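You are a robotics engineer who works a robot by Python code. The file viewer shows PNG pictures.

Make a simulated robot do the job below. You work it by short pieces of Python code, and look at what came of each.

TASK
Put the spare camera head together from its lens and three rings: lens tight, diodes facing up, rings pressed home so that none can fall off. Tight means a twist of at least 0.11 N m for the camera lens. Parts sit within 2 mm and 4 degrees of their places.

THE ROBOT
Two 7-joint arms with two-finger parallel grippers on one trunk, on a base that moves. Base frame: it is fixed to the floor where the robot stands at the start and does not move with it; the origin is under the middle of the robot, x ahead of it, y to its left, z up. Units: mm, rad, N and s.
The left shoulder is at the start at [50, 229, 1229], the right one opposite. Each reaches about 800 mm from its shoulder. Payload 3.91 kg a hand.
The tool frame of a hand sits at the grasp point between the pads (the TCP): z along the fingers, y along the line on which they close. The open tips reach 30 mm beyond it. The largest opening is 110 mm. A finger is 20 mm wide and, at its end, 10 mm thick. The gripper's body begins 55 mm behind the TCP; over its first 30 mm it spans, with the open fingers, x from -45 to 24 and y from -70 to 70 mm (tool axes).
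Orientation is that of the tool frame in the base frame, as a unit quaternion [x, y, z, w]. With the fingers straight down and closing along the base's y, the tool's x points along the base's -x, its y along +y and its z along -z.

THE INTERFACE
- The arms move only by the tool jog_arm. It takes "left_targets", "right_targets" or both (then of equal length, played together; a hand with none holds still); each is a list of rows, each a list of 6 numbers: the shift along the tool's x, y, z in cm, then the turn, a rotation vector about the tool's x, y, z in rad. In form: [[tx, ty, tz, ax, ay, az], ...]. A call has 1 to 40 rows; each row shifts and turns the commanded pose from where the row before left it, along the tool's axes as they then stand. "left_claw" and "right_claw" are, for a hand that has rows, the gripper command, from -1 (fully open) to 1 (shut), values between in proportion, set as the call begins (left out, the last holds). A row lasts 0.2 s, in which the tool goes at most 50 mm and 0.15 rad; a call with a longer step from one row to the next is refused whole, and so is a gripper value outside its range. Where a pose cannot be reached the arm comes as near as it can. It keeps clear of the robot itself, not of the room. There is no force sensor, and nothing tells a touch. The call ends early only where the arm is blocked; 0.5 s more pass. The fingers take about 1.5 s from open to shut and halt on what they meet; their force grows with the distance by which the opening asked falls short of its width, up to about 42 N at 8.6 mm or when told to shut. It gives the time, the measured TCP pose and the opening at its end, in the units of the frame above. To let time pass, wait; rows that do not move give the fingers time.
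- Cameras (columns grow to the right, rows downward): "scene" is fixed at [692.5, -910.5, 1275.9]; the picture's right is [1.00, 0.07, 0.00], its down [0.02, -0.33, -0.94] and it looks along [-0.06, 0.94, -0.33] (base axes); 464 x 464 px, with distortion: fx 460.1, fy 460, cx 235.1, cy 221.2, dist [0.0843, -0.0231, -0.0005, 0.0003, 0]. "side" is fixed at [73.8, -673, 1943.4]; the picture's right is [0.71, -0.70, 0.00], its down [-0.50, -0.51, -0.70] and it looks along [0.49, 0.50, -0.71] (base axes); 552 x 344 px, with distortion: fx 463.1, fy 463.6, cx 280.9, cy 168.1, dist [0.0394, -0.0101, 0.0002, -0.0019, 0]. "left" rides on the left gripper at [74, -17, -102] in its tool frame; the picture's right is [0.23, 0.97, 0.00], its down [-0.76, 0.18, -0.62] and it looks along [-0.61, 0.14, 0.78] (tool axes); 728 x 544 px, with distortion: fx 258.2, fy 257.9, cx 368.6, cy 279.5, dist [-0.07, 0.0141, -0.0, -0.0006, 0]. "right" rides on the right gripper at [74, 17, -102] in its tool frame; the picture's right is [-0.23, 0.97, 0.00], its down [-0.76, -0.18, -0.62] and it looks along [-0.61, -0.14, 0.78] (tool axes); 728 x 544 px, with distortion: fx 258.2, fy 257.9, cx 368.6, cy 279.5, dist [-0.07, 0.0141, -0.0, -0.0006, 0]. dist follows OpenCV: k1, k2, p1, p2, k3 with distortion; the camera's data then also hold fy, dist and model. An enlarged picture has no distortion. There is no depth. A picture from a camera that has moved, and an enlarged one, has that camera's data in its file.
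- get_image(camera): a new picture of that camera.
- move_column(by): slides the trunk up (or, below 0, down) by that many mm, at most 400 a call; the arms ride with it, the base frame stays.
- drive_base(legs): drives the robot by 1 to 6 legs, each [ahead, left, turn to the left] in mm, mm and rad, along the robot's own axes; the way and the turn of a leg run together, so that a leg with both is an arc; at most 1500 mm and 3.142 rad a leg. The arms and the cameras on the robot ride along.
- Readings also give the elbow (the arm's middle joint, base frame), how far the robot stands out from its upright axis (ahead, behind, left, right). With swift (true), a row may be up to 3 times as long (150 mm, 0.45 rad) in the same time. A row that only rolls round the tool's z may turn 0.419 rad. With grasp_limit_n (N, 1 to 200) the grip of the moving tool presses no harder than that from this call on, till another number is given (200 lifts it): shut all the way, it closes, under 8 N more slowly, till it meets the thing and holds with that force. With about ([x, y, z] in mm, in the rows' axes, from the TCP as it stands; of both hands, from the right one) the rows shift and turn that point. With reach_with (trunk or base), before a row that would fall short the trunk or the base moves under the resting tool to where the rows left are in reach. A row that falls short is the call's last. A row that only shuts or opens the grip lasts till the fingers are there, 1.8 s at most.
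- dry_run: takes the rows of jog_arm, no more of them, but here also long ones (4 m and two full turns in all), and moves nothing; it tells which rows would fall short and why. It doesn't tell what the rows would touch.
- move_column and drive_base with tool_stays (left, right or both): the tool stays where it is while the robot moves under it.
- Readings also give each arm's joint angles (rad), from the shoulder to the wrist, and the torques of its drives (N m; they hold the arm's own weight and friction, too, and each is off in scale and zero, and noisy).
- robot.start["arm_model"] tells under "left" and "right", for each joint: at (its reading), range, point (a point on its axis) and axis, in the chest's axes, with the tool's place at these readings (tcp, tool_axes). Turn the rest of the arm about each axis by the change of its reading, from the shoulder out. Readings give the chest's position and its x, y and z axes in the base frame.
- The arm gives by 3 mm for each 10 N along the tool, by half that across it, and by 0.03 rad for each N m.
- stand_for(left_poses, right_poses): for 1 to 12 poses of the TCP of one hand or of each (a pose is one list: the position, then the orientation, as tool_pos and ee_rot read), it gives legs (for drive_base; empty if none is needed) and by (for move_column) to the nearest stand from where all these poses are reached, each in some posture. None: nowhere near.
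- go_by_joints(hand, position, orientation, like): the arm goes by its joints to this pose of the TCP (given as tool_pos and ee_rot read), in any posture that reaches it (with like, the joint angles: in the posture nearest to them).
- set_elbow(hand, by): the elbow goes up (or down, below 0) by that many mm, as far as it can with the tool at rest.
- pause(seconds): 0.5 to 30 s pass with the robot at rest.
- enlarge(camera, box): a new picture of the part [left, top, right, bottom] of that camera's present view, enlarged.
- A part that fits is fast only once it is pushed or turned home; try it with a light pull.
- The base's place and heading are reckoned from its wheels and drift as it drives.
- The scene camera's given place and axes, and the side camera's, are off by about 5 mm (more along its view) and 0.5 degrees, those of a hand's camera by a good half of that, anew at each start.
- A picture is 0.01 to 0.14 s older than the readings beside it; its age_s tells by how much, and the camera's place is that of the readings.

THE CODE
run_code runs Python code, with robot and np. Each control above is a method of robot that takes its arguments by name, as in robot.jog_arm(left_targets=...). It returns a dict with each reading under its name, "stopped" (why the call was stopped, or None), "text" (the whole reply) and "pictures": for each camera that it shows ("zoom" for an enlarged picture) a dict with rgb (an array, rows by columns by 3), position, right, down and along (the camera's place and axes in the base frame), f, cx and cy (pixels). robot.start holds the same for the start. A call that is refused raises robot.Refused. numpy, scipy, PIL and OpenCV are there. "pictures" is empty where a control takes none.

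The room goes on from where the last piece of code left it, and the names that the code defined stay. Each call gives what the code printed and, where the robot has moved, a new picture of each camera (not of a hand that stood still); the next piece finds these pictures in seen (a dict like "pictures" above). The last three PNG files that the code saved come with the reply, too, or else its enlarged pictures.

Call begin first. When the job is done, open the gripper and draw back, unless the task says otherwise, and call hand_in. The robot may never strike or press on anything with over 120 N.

Request:
begin()

```text
The code runs in /workdir/runs/start0.
t: 0.0
left_tool_pos: [348.2, 61.5, 1230.6]
left_ee_rot: [0.0, 1.0, -0.001, 0.0]
left_opening: 109.8
left_joint angles: [2.611, 0.358, -2.11, 1.887, -0.656, 1.314, -2.016]
left_joint torques: [12.37, 0.73, 3.96, -6.47, 0.03, -0.03, 0.02]
left_elbow: [206.3, 323.4, 1479.1]
right_tool_pos: [357.8, -216.0, 1146.9]
right_ee_rot: [0.0, 1.0, 0.0, 0.0]
right_opening: 109.9
right_joint angles: [1.421, 0.925, -1.0, 2.152, -1.391, 1.995, -1.902]
right_joint torques: [6.87, 1.08, 4.29, -0.93, 0.08, 0.09, 0.14]
right_elbow: [249.4, -467.0, 1209.8]
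trunk travel left (down, up): [-449.0, 54.0]
robot x, y, heading: [1.1, -3.0, -0.003]
stands out: [401.0, 295.0, 387.0, 535.0]
chest position: [-0.6, 0.7, 1227.1]
chest axes: [[1.0, 0.0, 0.0], [0.0, 1.0, 0.0], [0.0, 0.0, 1.0]]
at 0 s; pictures: scene, right, left, side
```

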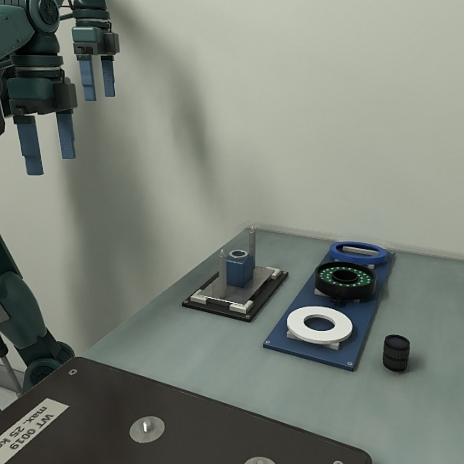

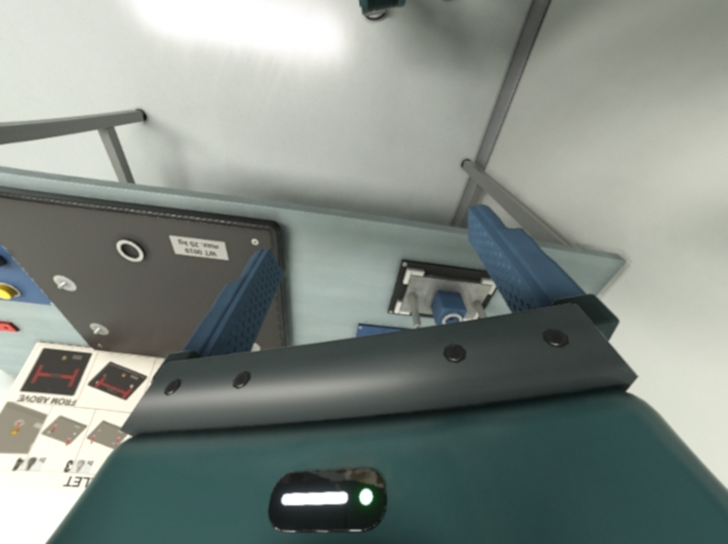

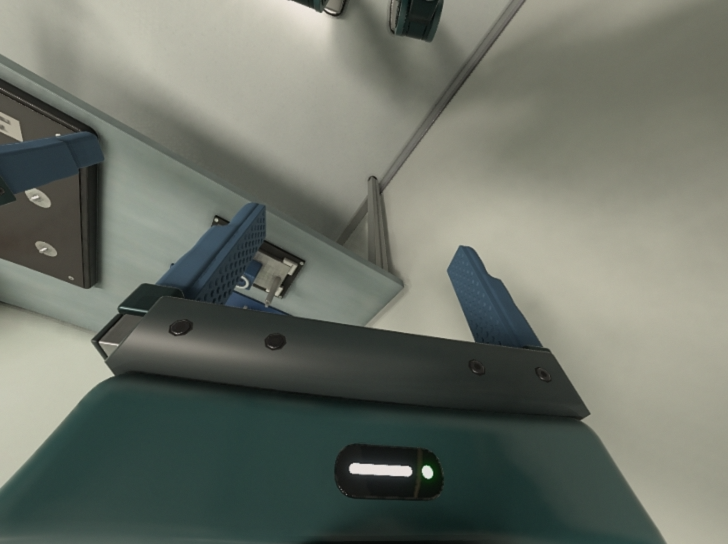

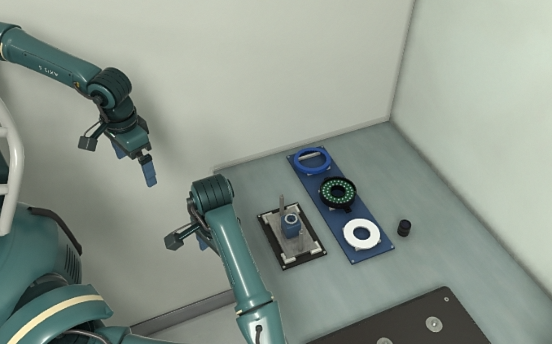

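```python
from PIL import Image
print(robot.start.keys())
print(robot.start['text'] if 'text' in robot.start else '')
r=robot.enlarge(camera='scene',box=[170,210,300,340])
Image.fromarray(r['pictures']['zoom']['rgb']).save('a.png')
r=robot.enlarge(camera='scene',box=[270,225,420,385])
Image.fromarray(r['pictures']['zoom']['rgb']).save('b.png')
r=robot.enlarge(camera='side',box=[245,135,425,275])
Image.fromarray(r['pictures']['zoom']['rgb']).save('c.png')
print({k:v for k,v in r['pictures']['zoom'].items() if k!='rgb'}, r['pictures']['zoom']['rgb'].shape)
print(robot.start['arm_model'])
```

```text
dict_keys(['stopped', 'text', 't', 'left_tool_pos', 'left_ee_rot', 'left_opening', 'left_joint angles', 'left_joint torques', 'left_elbow', 'right_tool_pos', 'right_ee_rot', 'right_opening', 'right_joint angles', 'right_joint torques', 'right_elbow', 'trunk travel left (down, up)', 'robot x, y, heading', 'stands out', 'chest position', 'chest axes', 'pictures', 'arm_model'])
t: 0.0
left_tool_pos: [348.2, 61.5, 1230.6]
left_ee_rot: [0.0, 1.0, -0.001, 0.0]
left_opening: 109.8
left_joint angles: [2.611, 0.358, -2.11, 1.887, -0.656, 1.314, -2.016]
left_joint torques: [12.37, 0.73, 3.96, -6.47, 0.03, -0.03, 0.02]
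left_elbow: [206.3, 323.4, 1479.1]
right_tool_pos: [357.8, -216.0, 1146.9]
right_ee_rot: [0.0, 1.0, 0.0, 0.0]
right_opening: 109.9
right_joint angles: [1.421, 0.925, -1.0, 2.152, -1.391, 1.995, -1.902]
right_joint torques: [6.87, 1.08, 4.29, -0.93, 0.08, 0.09, 0.14]
right_elbow: [249.4, -467.0, 1209.8]
trunk travel left (down, up): [-449.0, 54.0]
robot x, y, heading: [1.1, -3.0, -0.003]
stands out: [401.0, 295.0, 387.0, 535.0]
chest position: [-0.6, 0.7, 1227.1]
chest axes: [[1.0, 0.0, 0.0], [0.0, 1.0, 0.0], [0.0, 0.0, 1.0]]
{'position': array([  73.8, -673. , 1943.4]), 'right': array([ 0.7148, -0.6993,  0.    ]), 'down': array([-0.4987, -0.5098, -0.701 ]), 'along': array([ 0.4902,  0.5011, -0.7132]), 'f': 1149.9, 'cx': 141.9, 'cy': 81.9, 'age_s': 0.046} (347, 552, 3)
{'left': {'at': [2.61066, 0.35797, -2.1094, 1.88635, -0.65624, 1.31406, -2.01603], 'range': [[-1.15192, 2.96706], [-0.40143, 2.56563], [-2.56563, 2.56563], [0.03491, 2.51327], [-2.86234, 2.86234], [-2.00713, 2.00713], [-3.00197, 3.00197]], 'point': [[50.0, 164.6, 0.0], [50.0, 229.0, 0.0], [94.1, 261.6, 75.1], [208.9, 321.6, 250.4], [261.8, 239.4, 241.6], [347.0, 61.3, 190.4], [347.2, 61.2, 135.4]], 'axis': [[0.0, -1.0, 0.0], [-0.8623, 0.0, 0.5064], [-0.4743, -0.3504, -0.8076], [0.6492, 0.4804, -0.5897], [-0.4181, 0.873, 0.2511], [0.902, 0.4316, 0.0011], [-0.0022, 0.0022, 1.0]], 'slides': [False, False, False, False, False, False, False], 'tcp': [347.5, 60.9, 0.4], 'tool_axes': [[-1.0, -0.001, -0.0022], [-0.001, 1.0, -0.0022], [0.0022, -0.0022, -1.0]]}, 'right': {'at': [1.42105, 0.9245, -1.00007, 2.15164, -1.39103, 1.99509, -1.90171], 'range': [[-1.15192, 2.96706], [-0.40143, 2.56563], [-2.56563, 2.56563], [0.03491, 2.51327], [-2.86234, 2.86234], [-2.00713, 2.00713], [-3.00197, 3.00197]], 'point': [[50.0, -164.6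, 0.0], [50.0, -229.0, 0.0], [105.4, -303.2, -8.4], [249.5, -466.3, -19.2], [296.1, -391.4, 23.7], [356.4, -215.6, 107.7], [356.4, -215.6, 52.7]], 'axis': [[0.0, -1.0, 0.0], [-0.1491, 0.0, -0.9888], [0.5956, -0.7983, -0.0898], [-0.3009, -0.3254, 0.8964], [0.2959, 0.8617, 0.4121], [-0.9458, 0.3249, -0.0002], [0.0003, 0.0003, -1.0]], 'slides': [False, False, False, False, False, False, False], 'tcp': [356.5, -215.5, -82.3], 'tool_axes': [[-1.0, 0.0, -0.0003], [0.0, 1.0, 0.0003], [0.0003, 0.0003, -1.0]]}}
at 0 s; pictures: a.png, b.png, c.png
```

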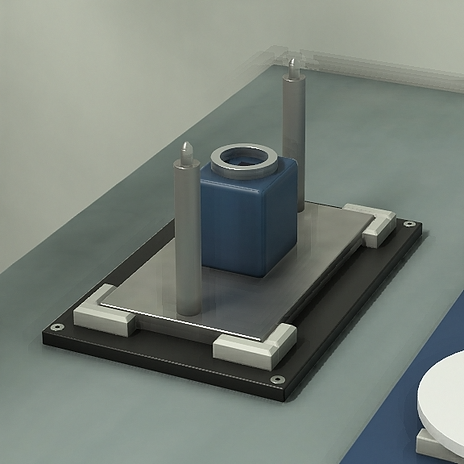

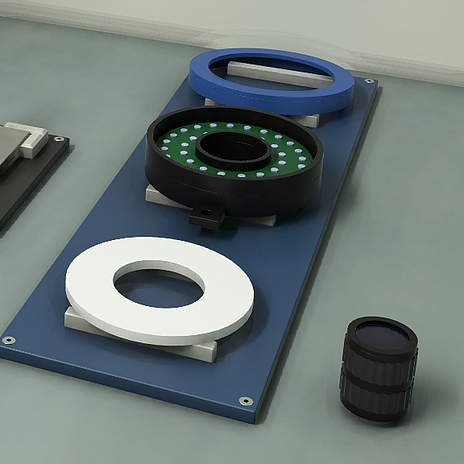

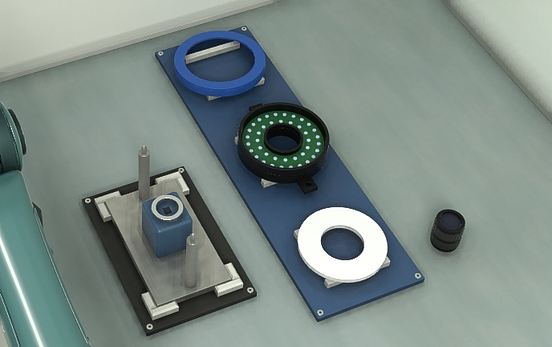

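```python
import cv2
Z={}
def zoom(cam,box,name=None):
    r=robot.enlarge(camera=cam,box=[int(b) for b in box])
    p=r['pictures']['zoom']
    if name:
        Image.fromarray(p['rgb']).save(name+'.png'); Z[name]=p
    return p
p=zoom('scene',[205,215,275,285],'a')
p=zoom('scene',[305,230,395,320],'b')
p=zoom('scene',[365,320,425,380],'c')
for k in 'abc': print({kk:v for kk,v in Z[k].items() if kk!='rgb'})
print({c:{kk:v for kk,v in p.items() if kk!='rgb'} for c,p in robot.start['pictures'].items()})
```

```text
{'position': array([ 692.5, -910.5, 1275.9]), 'right': array([0.9978, 0.0667, 0.    ]), 'down': array([ 0.022 , -0.3286, -0.9442]), 'along': array([-0.063 ,  0.9421, -0.3294]), 'f': 3050.3, 'cx': 199.4, 'cy': 41.2, 'age_s': 0.044}
{'position': array([ 692.5, -910.5, 1275.9]), 'right': array([0.9978, 0.0667, 0.    ]), 'down': array([ 0.022 , -0.3286, -0.9442]), 'along': array([-0.063 ,  0.9421, -0.3294]), 'f': 2384.8, 'cx': -358.6, 'cy': -45.4, 'age_s': 0.044}
{'position': array([ 692.5, -910.5, 1275.9]), 'right': array([0.9978, 0.0667, 0.    ]), 'down': array([ 0.022 , -0.3286, -0.9442]), 'along': array([-0.063 ,  0.9421, -0.3294]), 'f': 3602.2, 'cx': -1000.0, 'cy': -761.5, 'age_s': 0.044}
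{'scene': {'position': array([ 692.5, -910.5, 1275.9]), 'right': array([0.9978, 0.0667, 0.    ]), 'down': array([ 0.022 , -0.3286, -0.9442]), 'along': array([-0.063 ,  0.9421, -0.3294]), 'f': 460.1, 'cx': 235.1, 'cy': 221.2, 'fy': 460.0, 'dist': array([ 0.0843, -0.0231, -0.0005,  0.0003,  0.    ]), 'model': 'radial', 'age_s': 0.044}, 'right': {'position': array([ 281.6, -198.6, 1250.4]), 'right': array([0.229 , 0.9735, 0.    ]), 'down': array([ 0.7615, -0.1792,  0.6229]), 'along': array([ 0.6063, -0.1426, -0.7823]), 'f': 258.2, 'cx': 368.6, 'cy': 279.5, 'fy': 257.9, 'dist': array([-0.07  ,  0.0141, -0.    , -0.0006,  0.    ]), 'model': 'radial', 'age_s': 0.048}, 'left': {'position': array([ 273.1,   43.4, 1332.8]), 'right': array([-0.2277,  0.9737, -0.0024]), 'down': array([0.7598, 0.1792, 0.625 ]), 'along': array([ 0.609 ,  0.1404, -0.7806]), 'f': 258.2, 'cx': 368.6, 'cy': 279.5, 'fy': 257.9, 'dist': array([-0.07  ,  0.0141, -0.    , -0.0006,  0.    ]), 'model': 'radial', 'age_s': 0.032}, 'side': {'position': array([  73.8, -673. , 1943.4]), 'right': array([ 0.7148, -0.6993,  0.    ]), 'down': array([-0.4987, -0.5098, -0.701 ]), 'along': array([ 0.4902,  0.5011, -0.7132]), 'f': 463.1, 'cx': 280.9, 'cy': 168.1, 'fy': 463.6, 'dist': array([ 0.0394, -0.0101,  0.0002, -0.0019,  0.    ]), 'model': 'radial', 'age_s': 0.046}}
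at 0 s; pictures: a.png, b.png, c.png
```

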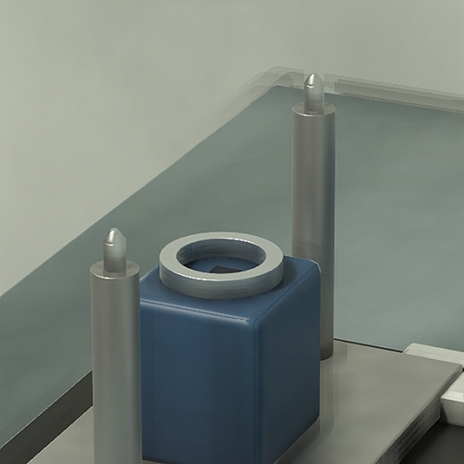

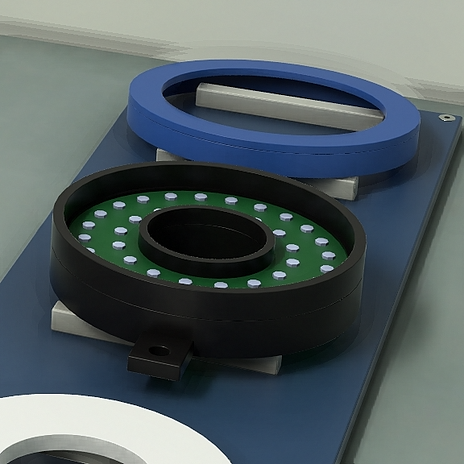

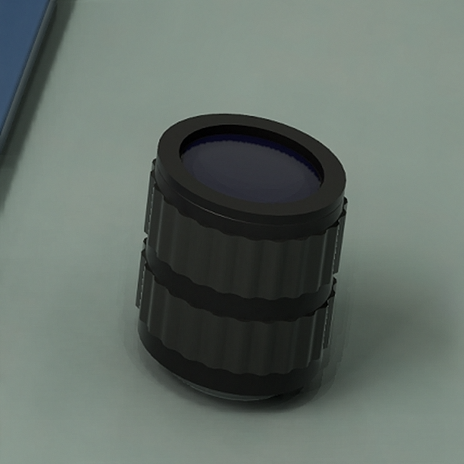

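```python
p=zoom('side',[260,185,340,265],'d')
p=zoom('side',[285,140,375,220],'e')
p=zoom('side',[335,200,425,260],'f')
for k in 'def': print({kk:v for kk,v in Z[k].items() if kk in('f','cx','cy')},Z[k]['rgb'].shape)
```

```text
{'f': 2012.1, 'cx': 192.9, 'cy': -73.4} (347, 552, 3)
{'f': 2010.0, 'cx': 62.8, 'cy': 121.8} (347, 552, 3)
{'f': 2680.0, 'cx': -296.6, 'cy': -183.8} (347, 552, 3)
at 0 s; pictures: d.png, e.png, f.png
```

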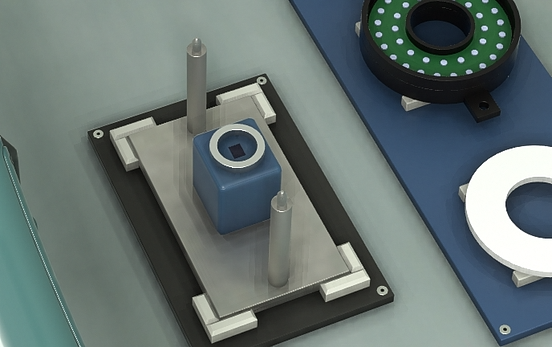

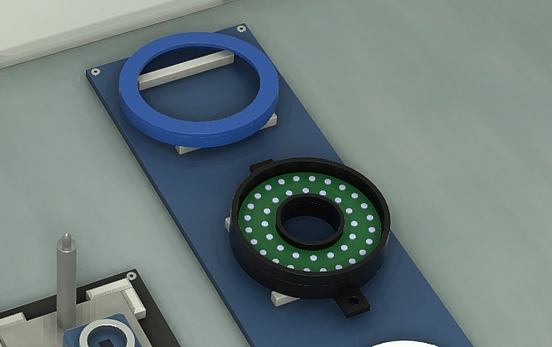

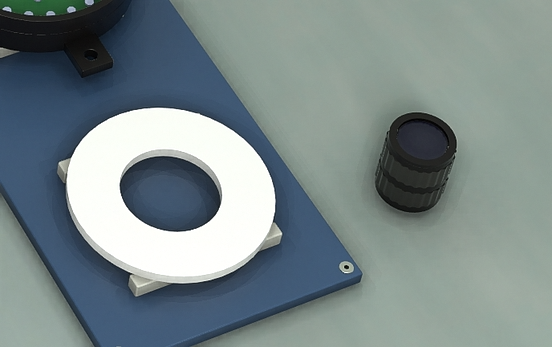

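```python
def ray(p,u,v):
    x=(u-p['cx'])/p['f']; y=(v-p['cy'])/p.get('fy',p['f'])
    if 'dist' in p and p['dist'] is not None:
        K=np.array([[p['f'],0,p['cx']],[0,p.get('fy',p['f']),p['cy']],[0,0,1]])
        x,y=cv2.undistortPoints(np.array([[[u,v]]],float),K,np.array(p['dist'],float))[0,0]
    d=np.array(p['along'])+x*np.array(p['right'])+y*np.array(p['down'])
    return np.array(p['position'],float),d/np.linalg.norm(d)
def tri(*obs):
    A=np.zeros((3,3));b=np.zeros(3);rs=[ray(*o) for o in obs]
    for o,d in rs:
        M=np.eye(3)-np.outer(d,d);A+=M;b+=M@o
    X=np.linalg.solve(A,b)
    return X,[float(np.linalg.norm(np.cross(X-o,d))) for o,d in rs]
def onz(p,u,v,z):
    o,d=ray(p,u,v); return o+d*(z-o[2])/d[2]
def proj(p,X):
    X=np.atleast_2d(X)-np.array(p['position'])
    c=np.stack([X@p['right'],X@p['down'],X@p['along']],1)
    if 'dist' in p and p['dist'] is not None:
        K=np.array([[p['f'],0,p['cx']],[0,p.get('fy',p['f']),p['cy']],[0,0,1]])
        return cv2.projectPoints(c,np.zeros(3),np.zeros(3),K,np.array(p['dist'],float))[0][:,0]
    return np.stack([c[:,0]/c[:,2]*p['f']+p['cx'],c[:,1]/c[:,2]*p['f']+p['cy']],1)
np.set_printoptions(precision=2,suppress=True,linewidth=150)
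a,b,c,d,e,f=[Z[k] for k in 'abcdef']
print('pin near tip',tri((a,115,229),(d,282,191)))
print('pin far tip',tri((a,314,75),(d,197,38)))
print('mount',tri((a,221,256),(d,237,146)))
print('led inner top',tri((b,207,234),(e,311,216)))
print('ear hole',tri((b,159,350),(e,353,299)))
print('blue',tri((b,274,100),(e,199,83)))
print('lens top',tri((c,251,164),(f,423,139)))
s=robot.start['pictures']
print('white',tri((s['scene'],319.5,323),(f,171,188)))
print('table/plate screw',tri((s['scene'],350,364),(f,346,267)))
print('plate screw',tri((b,447,118),(e,241,29)))
```

```text
pin near tip (array([ 623.13, -187.34,  972.02]), [1.0117521160040006, 1.0117521160040779])
pin far tip (array([671.21, -65.09, 971.86]), [1.862652279860762, 1.8626522798607845])
mount (array([ 646.92, -126.49,  939.07]), [1.034710363273577, 1.0347103632734898])
led inner top (array([ 843.96, -129.78,  904.1 ]), [2.5445408320214526, 2.5445408320217746])
ear hole (array([ 819.1 , -190.73,  889.37]), [1.631113166045019, 1.6311131660446616])
blue (array([895.08,  22.17, 892.91]), [1.503007761013473, 1.5030077610133359])
lens top (array([ 878.05, -347.17,  910.75]), [0.8793050628006591, 0.8793050628005976])
white (array([ 782.89, -272.13,  888.18]), [1.2595386727903501, 1.259538672789955])
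table/plate screw (array([ 815.76, -354.89,  875.27]), [0.42073168816735884, 0.42073168816715417])
plate screw (array([975.64,  51.83, 874.96]), [2.305948145925287, 2.30594814592553])
at 0 s; pictures: none, as the robot has not moved
```

```python
s=robot.start['pictures']
for uv in [(250,224),(90,345),(464,258)]: print('scene',uv,onz(s['scene'],*uv,868))
for uv in [(213,171),(390,121),(552,300)]: print('side',uv,onz(s['side'],*uv,868))
for uv in [(626,259),(300,207),(0,170)]: print('right',uv,onz(s['right'],*uv,868))
for uv in [(404,285),(0,57),(367,325)]: print('left',uv,onz(s['left'],*uv,868))
print('leg feet', onz(s['right'],466,163,0), onz(s['right'],141,115,0), onz(s['left'],372,180,0))
q=[0,1,0,0]
poses=[[647,-126,960]+q,[647,-126,1100]+q,[878,-347,895]+q,[844,-130,895]+q,[895,22,890]+q,[783,-272,885]+q]
print(robot.stand_for(right_poses=poses)['text'])
```

```text
scene (250, 224) [655.31 236.3  868.  ]
scene (90, 345) [ 433.96 -324.29  868.  ]
scene (464, 258) [1122.63   48.41  868.  ]
side (213, 171) [646.97 226.61 868.  ]
side (390, 121) [1261.28  -22.74  868.  ]
side (552, 300) [ 976.47 -728.51  868.  ]
right (626, 259) [641.26 217.52 868.  ]
right (300, 207) [ 412.61 -339.29  868.  ]
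right (0, 170) [ 244.59 -761.21  868.  ]
left (404, 285) [632.77 211.7  868.  ]
left (0, 57) [ 358.72 -479.28  868.  ]
left (367, 325) [789.69 158.58 868.  ]
leg feet [681.49 171.46   0.  ] [  145.79 -1170.96     0.  ] [676.15 152.16   0.  ]
legs: [[300.0, 0.0, 0.0], [0.0, 0.0, 0.524]]
by: -200.0
at 0 s; pictures: scene, side
```

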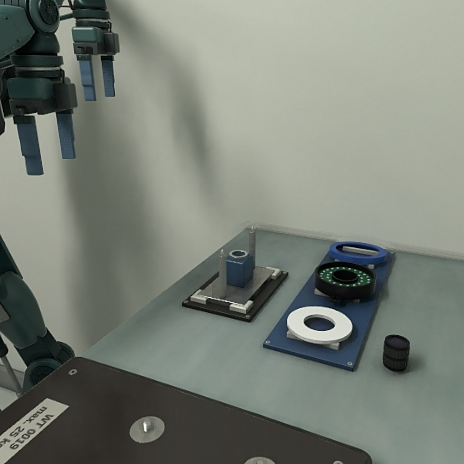

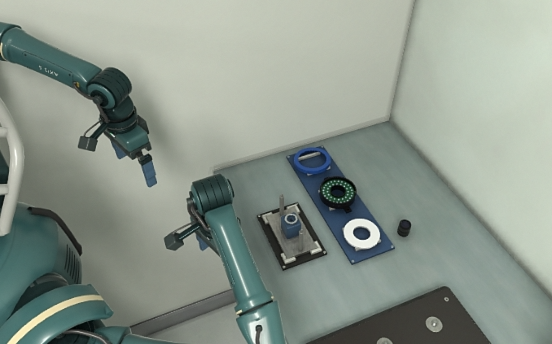

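```python
U=np.array([0.926,-0.377,0]);V=np.array([0.377,0.926,0])
for cam,uv in [('left',(343,243)),('left',(512,0)),('left',(440,100)),('right',(535,0)),('right',(480,160)),('side',(135,335)),('side',(235,300))]:
    X=onz(s[cam],*uv,0);print(cam,uv,X,X@U,X@V)
for cam,uv in [('left',(415,40)),('left',(335,12)),('right',(375,18))]:
    X=onz(s[cam],*uv,60);print('base',cam,uv,X,X@U,X@V)
print(onz(s['scene'],75,380,200),onz(s['scene'],75,380,400), ray(s['scene'],75,380))
p=zoom('scene',[0,200,200,464],'a')
p=zoom('side',[0,120,300,344],'b')
p=zoom('left',[250,0,500,150],'c')
```

```text
left (343, 243) [1076.58   71.43    0.  ] 969.9837677790151 472.01405873595047
left (512, 0) [-98.98 498.32   0.  ] -279.52586577036715 424.1278621379618
left (440, 100) [266.64 357.82   0.  ] 112.00570548026873 431.86444560690734
right (535, 0) [172.65 422.66   0.  ] 0.5306680525419696 456.46919082835063
right (480, 160) [681.44 235.95   0.  ] 542.0630807893104 475.3893599022056
side (135, 335) [254.71 411.09   0.  ] 80.88582933007844 476.6939456049766
side (235, 300) [667.22 233.98   0.  ] 529.6391146613892 468.2056199607627
base left (415, 40) [106.97 180.24  60.  ] 31.10701190518884 207.23124669001896
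base left (335, 12) [  98.1  -123.48   60.  ] 137.39356333300998 -77.3632808826864
base right (375, 18) [ 108.92 -135.06   60.  ] 151.78034877479934 -84.00285607794711
[ 35.57 427.06 200.  ] [157.68 178.42 400.  ] (array([ 692.5, -910.5, 1275.9]), array([-0.36,  0.73, -0.59]))
at 0 s; pictures: a.png, b.png, c.png
```

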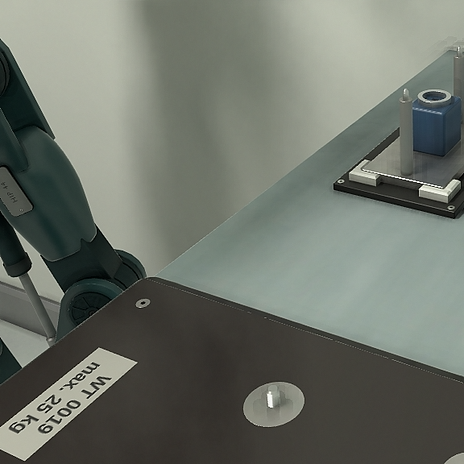

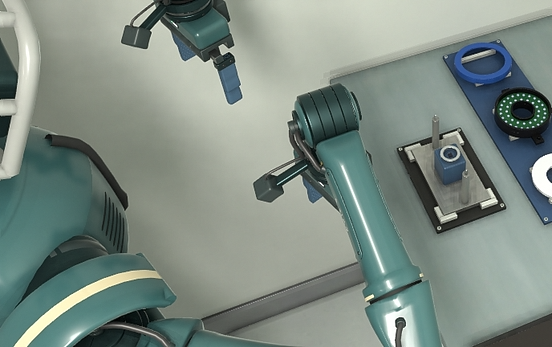

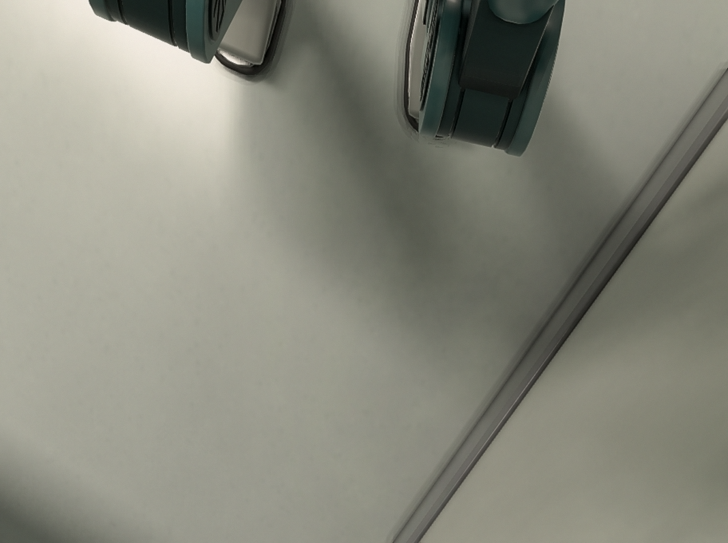

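```python
def show(r):
    print('t',r['t'],'stopped',r['stopped'])
    for h in('left','right'):
        print(h,r[h+'_tool_pos'],r[h+'_ee_rot'],'open',r[h+'_opening'],'\n  q',r[h+'_joint angles'],'tq',r[h+'_joint torques'],'elb',r[h+'_elbow'])
    print('base',r['robot x, y, heading'],'chest',r['chest position'])
r=robot.drive_base(legs=[[0,0,-0.686],[200,-24,0]])
print(r['text'])
```

```text
t: 3.8
left_tool_pos: [450.8, -312.6, 1229.0]
left_ee_rot: [0.33, 0.944, 0.0, 0.0]
left_opening: 109.8
left_joint angles: [2.611, 0.358, -2.11, 1.887, -0.656, 1.314, -2.016]
left_joint torques: [12.29, 0.9, 3.98, -6.53, 0.04, 0.03, -0.02]
left_elbow: [505.0, -21.7, 1478.5]
right_tool_pos: [285.6, -533.7, 1146.6]
right_ee_rot: [0.33, 0.944, 0.001, 0.0]
right_opening: 109.9
right_joint angles: [1.421, 0.925, -1.0, 2.152, -1.391, 1.995, -1.902]
right_joint torques: [7.11, 1.42, 4.81, -1.17, 0.07, 0.11, 0.12]
right_elbow: [42.6, -663.0, 1207.6]
trunk travel left (down, up): [-449.0, 54.0]
robot x, y, heading: [139.2, -140.2, -0.677]
stands out: [402.0, 295.0, 387.0, 535.0]
chest position: [140.2, -142.5, 1230.2]
chest axes: [[0.7808, -0.6247, -0.0005], [0.6247, 0.7808, 0.0001], [0.0003, -0.0004, 1.0]]
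at 4 s; pictures: scene, right, left, side
```

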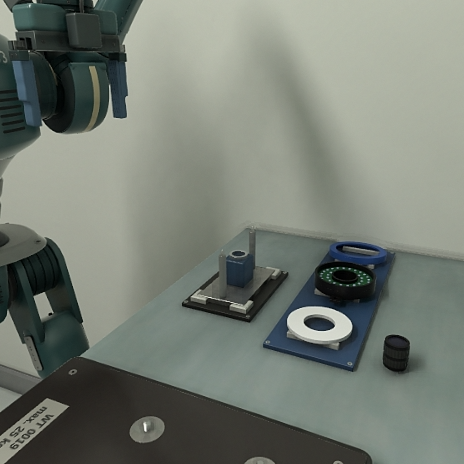

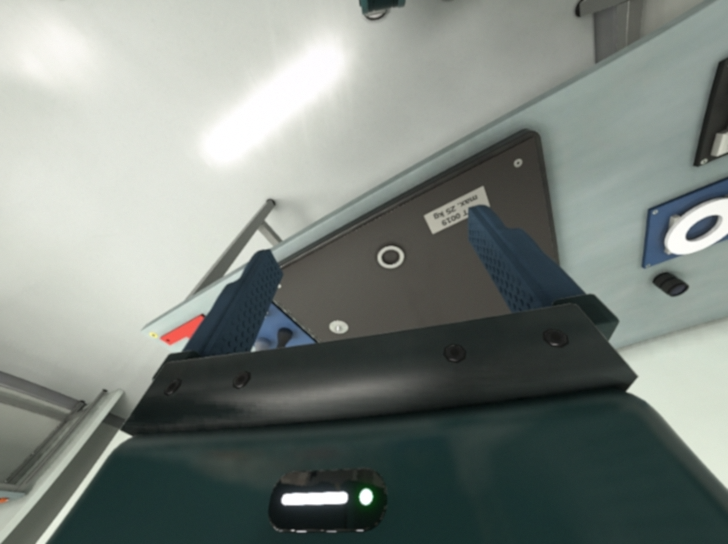

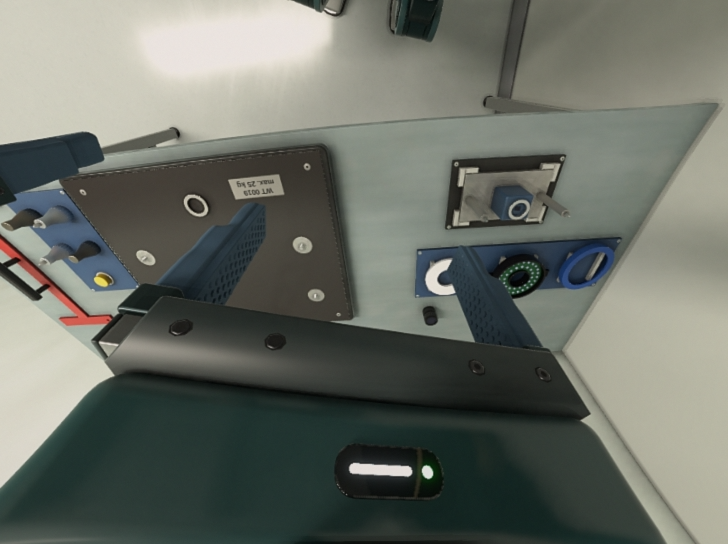

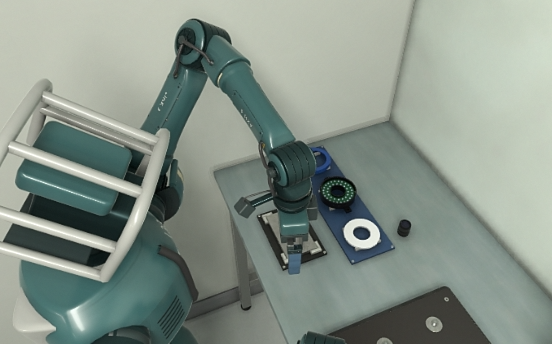

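```python
from scipy.spatial.transform import Rotation as Rot
r=robot.drive_base(legs=[[95,0,0]])
S={'r':r}
show(r)
AM=robot.start['arm_model']
def fk(hand,q,r=None):
    m=AM[hand]; R=np.eye(3); t=np.zeros(3); pts=[]
    for i in range(7):
        ax=np.array(m['axis'][i]);ax=ax/np.linalg.norm(ax);p=np.array(m['point'][i])
        pts.append(R@p+t)
        Ri=Rot.from_rotvec(ax*(q[i]-m['at'][i])).as_matrix()
        t=R@(p-Ri@p)+t; R=R@Ri
    P=R@np.array(m['tcp'])+t; Rt=R@np.array(m['tool_axes']).T
    r=r or S['r']; C=np.array(r['chest axes']); c=np.array(r['chest position'])
    return P,Rt,np.array(pts),C,c
P,Rt,pts,C,c=fk('left',r['left_joint angles'])
print(C@P+c, C.T@P+c, r['left_tool_pos'])
print(r['chest axes'])
```

```text
t 5.3 stopped None
left [524.2, -371.8, 1231.4] [0.33, 0.944, 0.0, 0.0] open 109.8 
  q [2.611, 0.358, -2.11, 1.887, -0.656, 1.314, -2.016] tq [12.04, 0.75, 3.93, -6.45, 0.02, 0.03, 0.0] elb [578.8, -80.6, 1480.3]
right [358.8, -593.8, 1145.5] [0.331, 0.944, -0.001, 0.0] open 109.9 
  q [1.421, 0.925, -1.0, 2.152, -1.391, 1.995, -1.902] tq [7.12, 1.4, 4.39, -1.2, 0.12, 0.1, 0.12] elb [117.0, -722.7, 1210.7]
base [213.7, -207.9, -0.676] chest [214.7, -201.9, 1229.6]
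[ 447.69   62.88 1229.99] [ 524.03 -371.33 1229.63] [524.2, -371.8, 1231.4]
[[0.7806, -0.625, -0.0006], [0.625, 0.7806, 0.0], [0.0005, -0.0004, 1.0]]
at 5 s; pictures: scene, right, left, side
```

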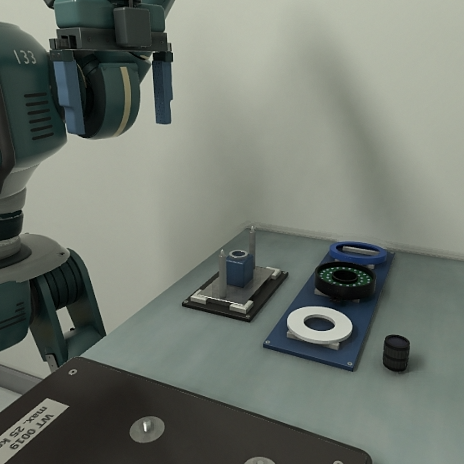

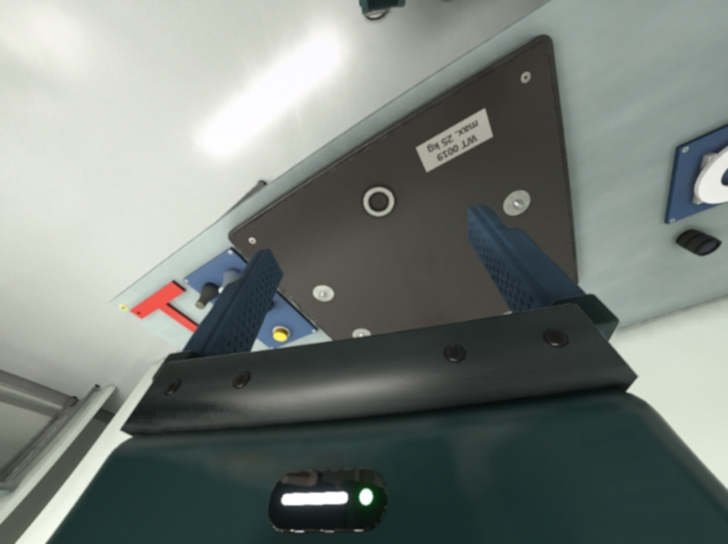

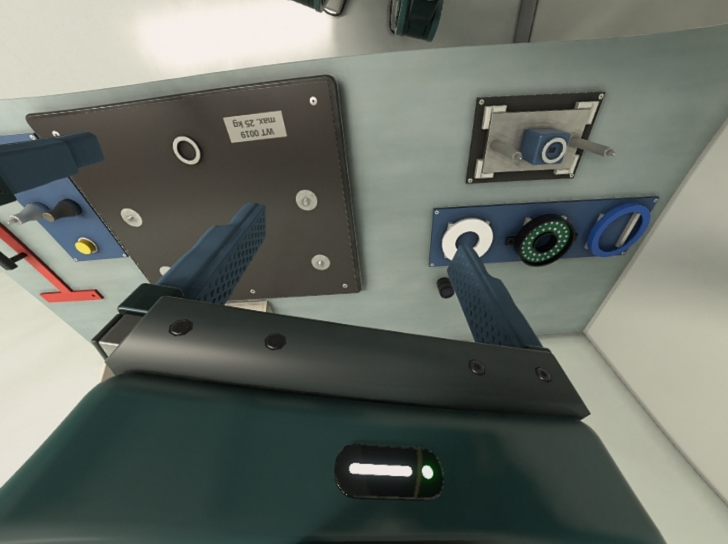

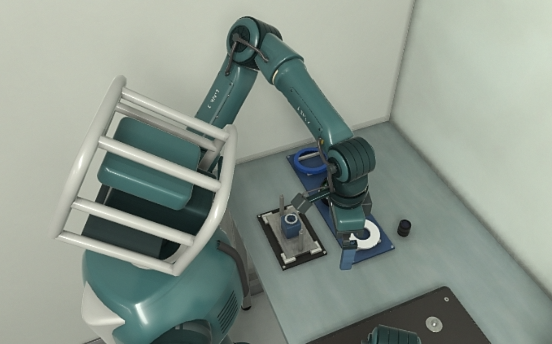

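```python
D0=np.diag([-1.,1,-1])
def Ry(yaw): return Rot.from_rotvec([0,0,yaw]).as_matrix()@D0
def meas(h,r=None):
    r=r or S['r']; return np.array(r[h+'_tool_pos'],float),Rot.from_quat(r[h+'_ee_rot']).as_matrix()
def fkb(h,r=None):
    r=r or S['r']; P,Rt,pts,C,c=fk(h,r[h+'_joint angles'],r); return C.T@P+c, C.T@Rt
def yawof(R):
    M=R@D0; return np.arctan2(M[1,0]-M[0,1],M[0,0]+M[1,1])
CMD={h:(meas(h)[0],Ry(-0.675)) for h in('left','right')}
def mkrows(h,P,R,step=30,astep=0.12,start=None):
    P0,R0=start or CMD[h]; P=np.array(P,float)
    rv=Rot.from_matrix(R0.T@R).as_rotvec()
    n=int(max(1,np.ceil(np.linalg.norm(P-P0)/step),np.ceil(np.linalg.norm(rv)/astep)))
    rows=[];Rc=R0
    for i in range(n):
        rows.append(list(Rc.T@((P-P0)/n)/10)+list(rv/n)); Rc=Rc@Rot.from_rotvec(rv/n).as_matrix()
    return [[float(x) for x in row] for row in rows]
def integ(h,rows):
    P,R=CMD[h];P=P.copy()
    for w in rows:
        P=P+R@np.array(w[:3])*10; R=R@Rot.from_rotvec(w[3:]).as_matrix()
    CMD[h]=(P,R)
def brief(h,r=None):
    r=r or S['r'];P,R=meas(h,r);Pc,Rc=CMD[h]
    print(f"{h} t={r['t']} stop={r['stopped']} pos={P} err={P-Pc} yaw={yawof(R):.3f} rerr={1000*Rot.from_matrix(R@Rc.T).as_rotvec()} open={r[h+'_opening']}\n    q={r[h+'_joint angles']} tq={r[h+'_joint torques']} elbV={np.array(r[h+'_elbow'])@V:.0f} chestz={r['chest position'][2]}")
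def jog(h,rows,claw=None,quiet=False,**kw):
    for i in range(0,len(rows),40):
        a={h+'_targets':rows[i:i+40]}
        if claw is not None: a[h+'_claw']=float(claw)
        r=robot.jog_arm(**a,**kw); S['r']=r; integ(h,rows[i:i+40])
        if r['stopped']: print('STOPPED',r['text']); break
    if not quiet: brief(h)
    return r
def goto(h,P,R=None,step=30,astep=0.12,**kw):
    if R is None: R=CMD[h][1]
    elif np.isscalar(R): R=Ry(R)
    return jog(h,mkrows(h,P,R,step,astep),**kw)
def dry(h,P,R):
    if np.isscalar(R): R=Ry(R)
    rows=mkrows(h,P,R,50,0.15)
    print(robot.dry_run(**{h+'_targets':rows})['text'])
def claw(w): return float(np.clip(1-2*w/110,-1,1))
YT=-0.387
dry('left',[878,-347,895],-0.675)
dry('left',[895,22,895],YT)
dry('left',[647,-126,970],YT)
r=goto('left',[700,-150,1070],YT)
```

```text
every row is in reach
left hand would fall short: row 13 (row 13: joint 7 at its end (1 is at the shoulder); short by 9.0 mm and 0.0 rad; another posture of the arm reaches the last pose; with reach_with the robot looks for a place from which the rows are in reach)
every row is in reach
left t=8.0 stop=None pos=[ 700.3 -150.4 1067. ] err=[ 0.3 -0.4 -3. ] yaw=-0.390 rerr=[-7.47  3.5  -3.48] open=109.8
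    q=[2.231, 1.403, -2.182, 2.175, -1.459, 1.539, -2.119] tq=[9.57, -3.97, 5.87, -0.43, -0.05, 0.06, 0.08] elbV=370 chestz=1229.5
at 8 s; pictures: scene, left, side
```

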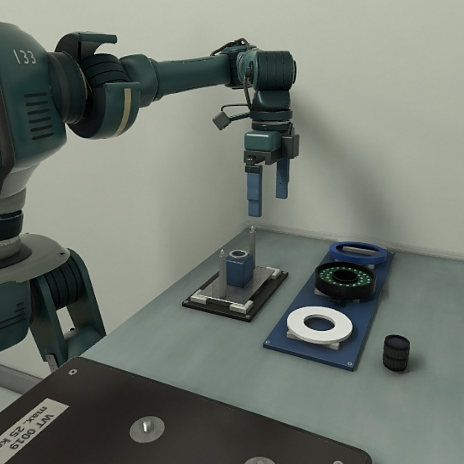

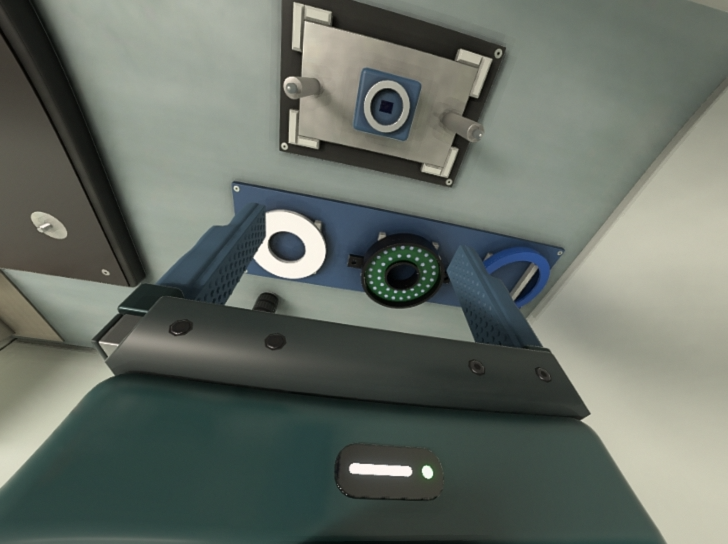

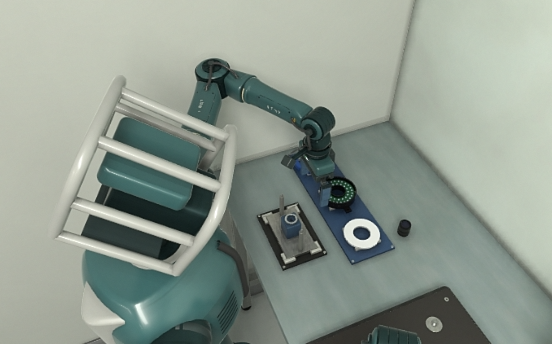

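```python
print({k:v for k,v in seen['left'].items() if k!='rgb'})
p=zoom('left',[275,20,505,192],'a'); print(p['f'],p['cx'],p['cy'])
p=zoom('left',[330,60,450,150],'b'); print(p['f'],p['cx'],p['cy'])
p=zoom('left',[340,225,465,318],'c'); print(p['f'],p['cx'],p['cy'])
```

```text
{'position': array([ 625.9, -137.3, 1168.9]), 'right': array([ 0.16,  0.99, -0.01]), 'down': array([ 0.77, -0.12,  0.62]), 'along': array([ 0.61, -0.1 , -0.78]), 'f': 258.2, 'cx': 368.6, 'cy': 279.5, 'fy': 257.9, 'dist': array([-0.07,  0.01, -0.  , -0.  ,  0.  ]), 'model': 'radial', 'age_s': 0.04}
729.2 296.8 792.2
1402.0 239.9 1259.4
1485.8 165.2 318.2
at 8 s; pictures: a.png, b.png, c.png
```

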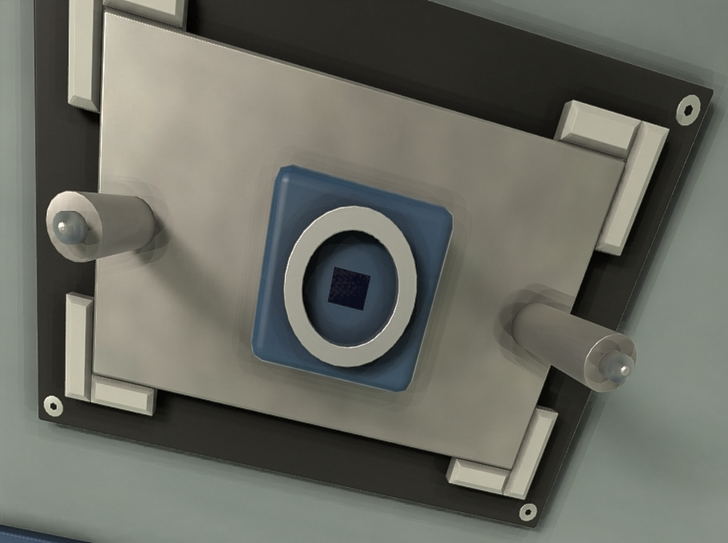

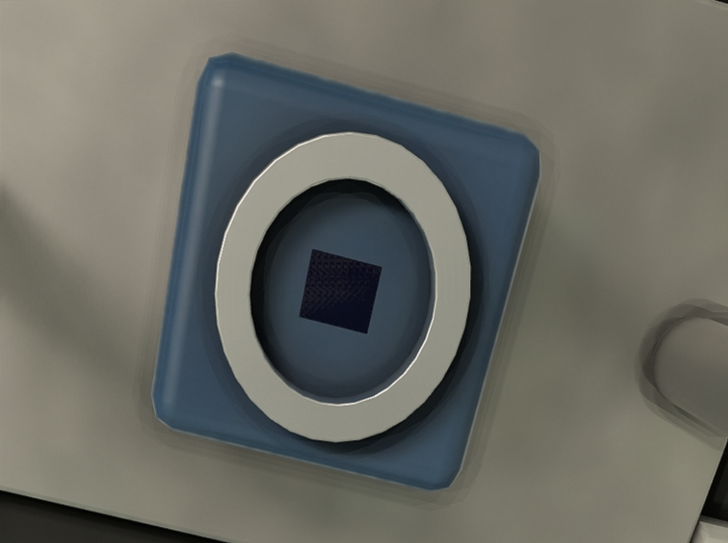

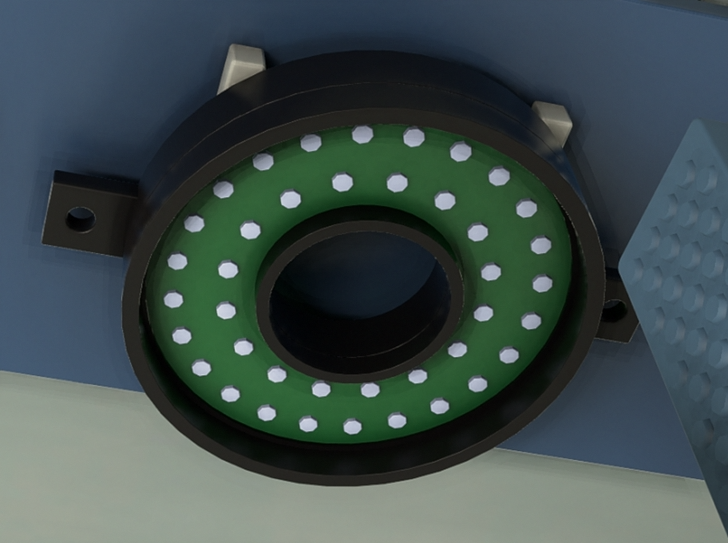

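```python
pl=seen['left']
LM={}
for n,uv in dict(n1=(285,147),n2=(449,182),n3=(498,52),t1=(236,188),t2=(559,252)).items():
    LM[n]=onz(pl,*uv,875); print(n,LM[n])
LM['n4']=LM['n1']+LM['n3']-LM['n2']
LM['t3']=np.array([815.8,-354.9,875]);LM['t4']=np.array([975.6,51.8,875])
def ortho(p,C,half,res,z=None,yaw=0):
    n=int(2*half/res); g=(np.arange(n)-(n-1)/2)*res
    ex=np.array([np.cos(yaw),np.sin(yaw),0]);ey=np.array([-np.sin(yaw),np.cos(yaw),0])
    C=np.array(C,float)
    X=C+g[None,:,None]*ex-g[:,None,None]*ey
    uv=proj(p,X.reshape(-1,3)).reshape(n,n,2).astype(np.float32)
    im=cv2.remap(p['rgb'],uv[...,0],uv[...,1],cv2.INTER_LINEAR)
    return im,(lambda u,v: C+(np.asarray(u)[...,None]-(n-1)/2)*res*ex-(np.asarray(v)[...,None]-(n-1)/2)*res*ey)
SZ=dict(left=(728,544),right=(728,544),scene=(464,464),side=(552,344))
def zoomat(cam,p,X,k=6,name=None):
    u,v=proj(p,X)[0];W,H=SZ[cam];w,h=W/k/2,H/k/2
    u=np.clip(u,w,W-w);v=np.clip(v,h,H-h)
    return zoom(cam,[round(u-w),round(v-h),round(u+w),round(v+h)],name)
def findscrew(z,X,half=10):
    im,f=ortho(z,X,half,0.1)
    g=im.astype(float).min(2)
    th=(np.percentile(g,97)+np.percentile(g,40))/2
    m=(g>th).astype(np.uint8)
    cs,_=cv2.findContours(m,cv2.RETR_EXTERNAL,cv2.CHAIN_APPROX_NONE)
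    best=None
    for c in cs:
        A=cv2.contourArea(c)
        if A<1500 or A>7000: continue
        (cx,cy),rad=cv2.minEnclosingCircle(c)
        circ=A/(np.pi*rad*rad)
        if circ>0.82 and (best is None or circ>best[0]):
            M=cv2.moments(c);best=(circ,M['m10']/M['m00'],M['m01']/M['m00'],np.sqrt(A/np.pi)*0.1)
    if best is None: return None,im
    Xw=f(best[1],best[2]); d=Xw-z['position']
    A=np.array([z['right'],z['down'],z['along']]); c=A@d
    return (c[:2]/c[2],Xw,best[3]),im
VIEWS=[]
def survey(cam='left'):
    r=robot.get_image(camera=cam);p=r['pictures'][cam];obs={};ims=[]
    for n,X in LM.items():
        c=(X-p['position'])@p['along']
        if c<30: continue
        u,v=proj(p,X)[0];W,H=SZ[cam]
        if not(12<u<W-12 and 12<v<(H-12 if cam in('scene','side') else 320)): continue
        z=zoomat(cam,p,X); o,im=findscrew(z,X)
        if o is not None: obs[n]=o[0]; print(' ',n,o[1],round(o[2],2),end=';'); ims.append(im)
    print()
    VIEWS.append(dict(cam=cam,p={k:v for k,v in p.items() if k!='rgb'},obs=obs,r={k:v for k,v in S['r'].items() if k!='pictures'},cmd=CMD.get(cam)))
    return ims
ims=survey()
Image.fromarray(np.hstack(ims)).save('a.png')
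```

```text
n1 [ 666.57 -234.94  875.  ]
n2 [731.28 -64.17 875.  ]
n3 [619.77 -21.96 875.  ]
t1 [ 698.32 -306.94  875.  ]
t2 [849.21  91.12 875.  ]
  n1 [ 665.85 -235.36  875.  ] 3.31;  n2 [731.34 -64.22 875.  ] 3.3;  n3 [620.89 -21.69 875.  ] 3.28;  t1 [ 699.05 -306.83  875.  ] 3.34;  t2 [851.38  92.87 875.  ] 3.34;
at 8 s; pictures: a.png
```

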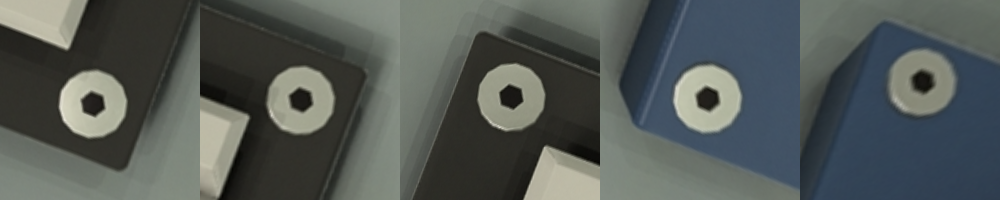

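```python
OBJ=dict(mount=np.array([647,-126.5,939.]),pinA=np.array([623,-187,965.]),pinB=np.array([671,-65,965.]))
def snap(cam,names,k=5):
    v=VIEWS[-1];v.setdefault('z',{})
    for n in names:
        kk=k[n] if isinstance(k,dict) else k
        v['z'][n]=zoomat(cam,v['p'],OBJ[n],kk)
def turnto(h,P,yaw,**kw):
    # go by the explicit yaw difference (may exceed pi)
    y0=YAW[h];n=int(max(1,np.ceil(abs(yaw-y0)/1.5)));P0=CMD[h][0].copy();P=np.array(P,float)
    rows=[];st=CMD[h]
    for i in range(1,n+1):
        Pi=P0+(P-P0)*i/n;Ri=Ry(y0+(yaw-y0)*i/n)
        rows+=mkrows(h,Pi,Ri,kw.get('step',30),kw.get('astep',0.14),start=st);st=(Pi,Ri)
    YAW[h]=yaw
    return jog(h,rows,**{k:v for k,v in kw.items() if k not in('step','astep')})
YAW={'left':YT}
snap('left',['mount','pinA','pinB'])
for P,y in [([700,-130,1040],0.5),([670,-130,1040],1.4),([647,-126,1045],2.4),([690,-150,1060],3.3)]:
    r=turnto('left',P,y)
    if r['stopped']: break
    survey(); snap('left',['mount','pinA','pinB'])
```

```text
left t=9.8 stop=None pos=[ 699.1 -130.6 1037. ] err=[-0.9 -0.6 -3. ] yaw=0.499 rerr=[-5.32 -3.42 -0.83] open=109.8
    q=[2.133, 1.491, -2.162, 2.204, -1.557, 1.517, -1.267] tq=[8.47, -3.32, 5.78, 0.12, -0.06, 0.07, 0.06] elbV=384 chestz=1229.5
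  n1 [ 668.36 -236.98  875.  ] 3.31;  n2 [734.02 -65.35 875.  ] 3.31;  t1 [ 701.87 -308.74  875.  ] 3.33;  t3 [ 816.96 -353.27  875.  ] 3.38;
left t=11.6 stop=None pos=[ 669.8 -130.7 1038.4] err=[-0.2 -0.7 -1.6] yaw=1.404 rerr=[-3.06 -2.58  3.81] open=109.8
    q=[2.072, 1.524, -2.091, 2.314, -1.569, 1.538, -0.279] tq=[7.04, -3.49, 5.5, -0.49, 0.01, -0.12, 0.06] elbV=386 chestz=1229.5
  n1 [ 670.8  -233.91  875.  ] 3.27;  n2 [737.08 -62.43 875.  ] 3.32;
left t=13.5 stop=None pos=[ 647.4 -127.5 1041.8] err=[ 0.4 -1.5 -3.2] yaw=2.405 rerr=[-5.9  -4.14  5.09] open=109.8
    q=[2.011, 1.557, -2.004, 2.396, -1.562, 1.567, 0.778] tq=[6.45, -2.66, 4.96, -0.45, -0.08, -0.08, 0.07] elbV=388 chestz=1229.5
  n1 [ 670.5  -229.94  875.  ] 3.17;  n2 [736.25 -58.93 875.  ] 3.33;  n4 [ 560.46 -187.49  875.  ] 3.11;
left t=15.5 stop=None pos=[ 689.2 -151.4 1057.3] err=[-0.8 -1.4 -2.7] yaw=-2.979 rerr=[-1.99 -0.16  3.72] open=109.8
    q=[1.963, 1.428, -1.923, 2.215, -1.506, 1.566, 1.613] tq=[10.07, -1.91, 6.01, -0.36, -0.1, 0.05, 0.02] elbV=370 chestz=1229.5
  n1 [ 667.55 -227.91  875.  ] 3.15;  n2 [733.43 -56.95 875.  ] 3.21;  n4 [ 556.66 -185.52  875.  ] 3.09;
at 16 s; pictures: scene, left, side, 078_zoom.png, 079_zoom.png, 080_zoom.png
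```

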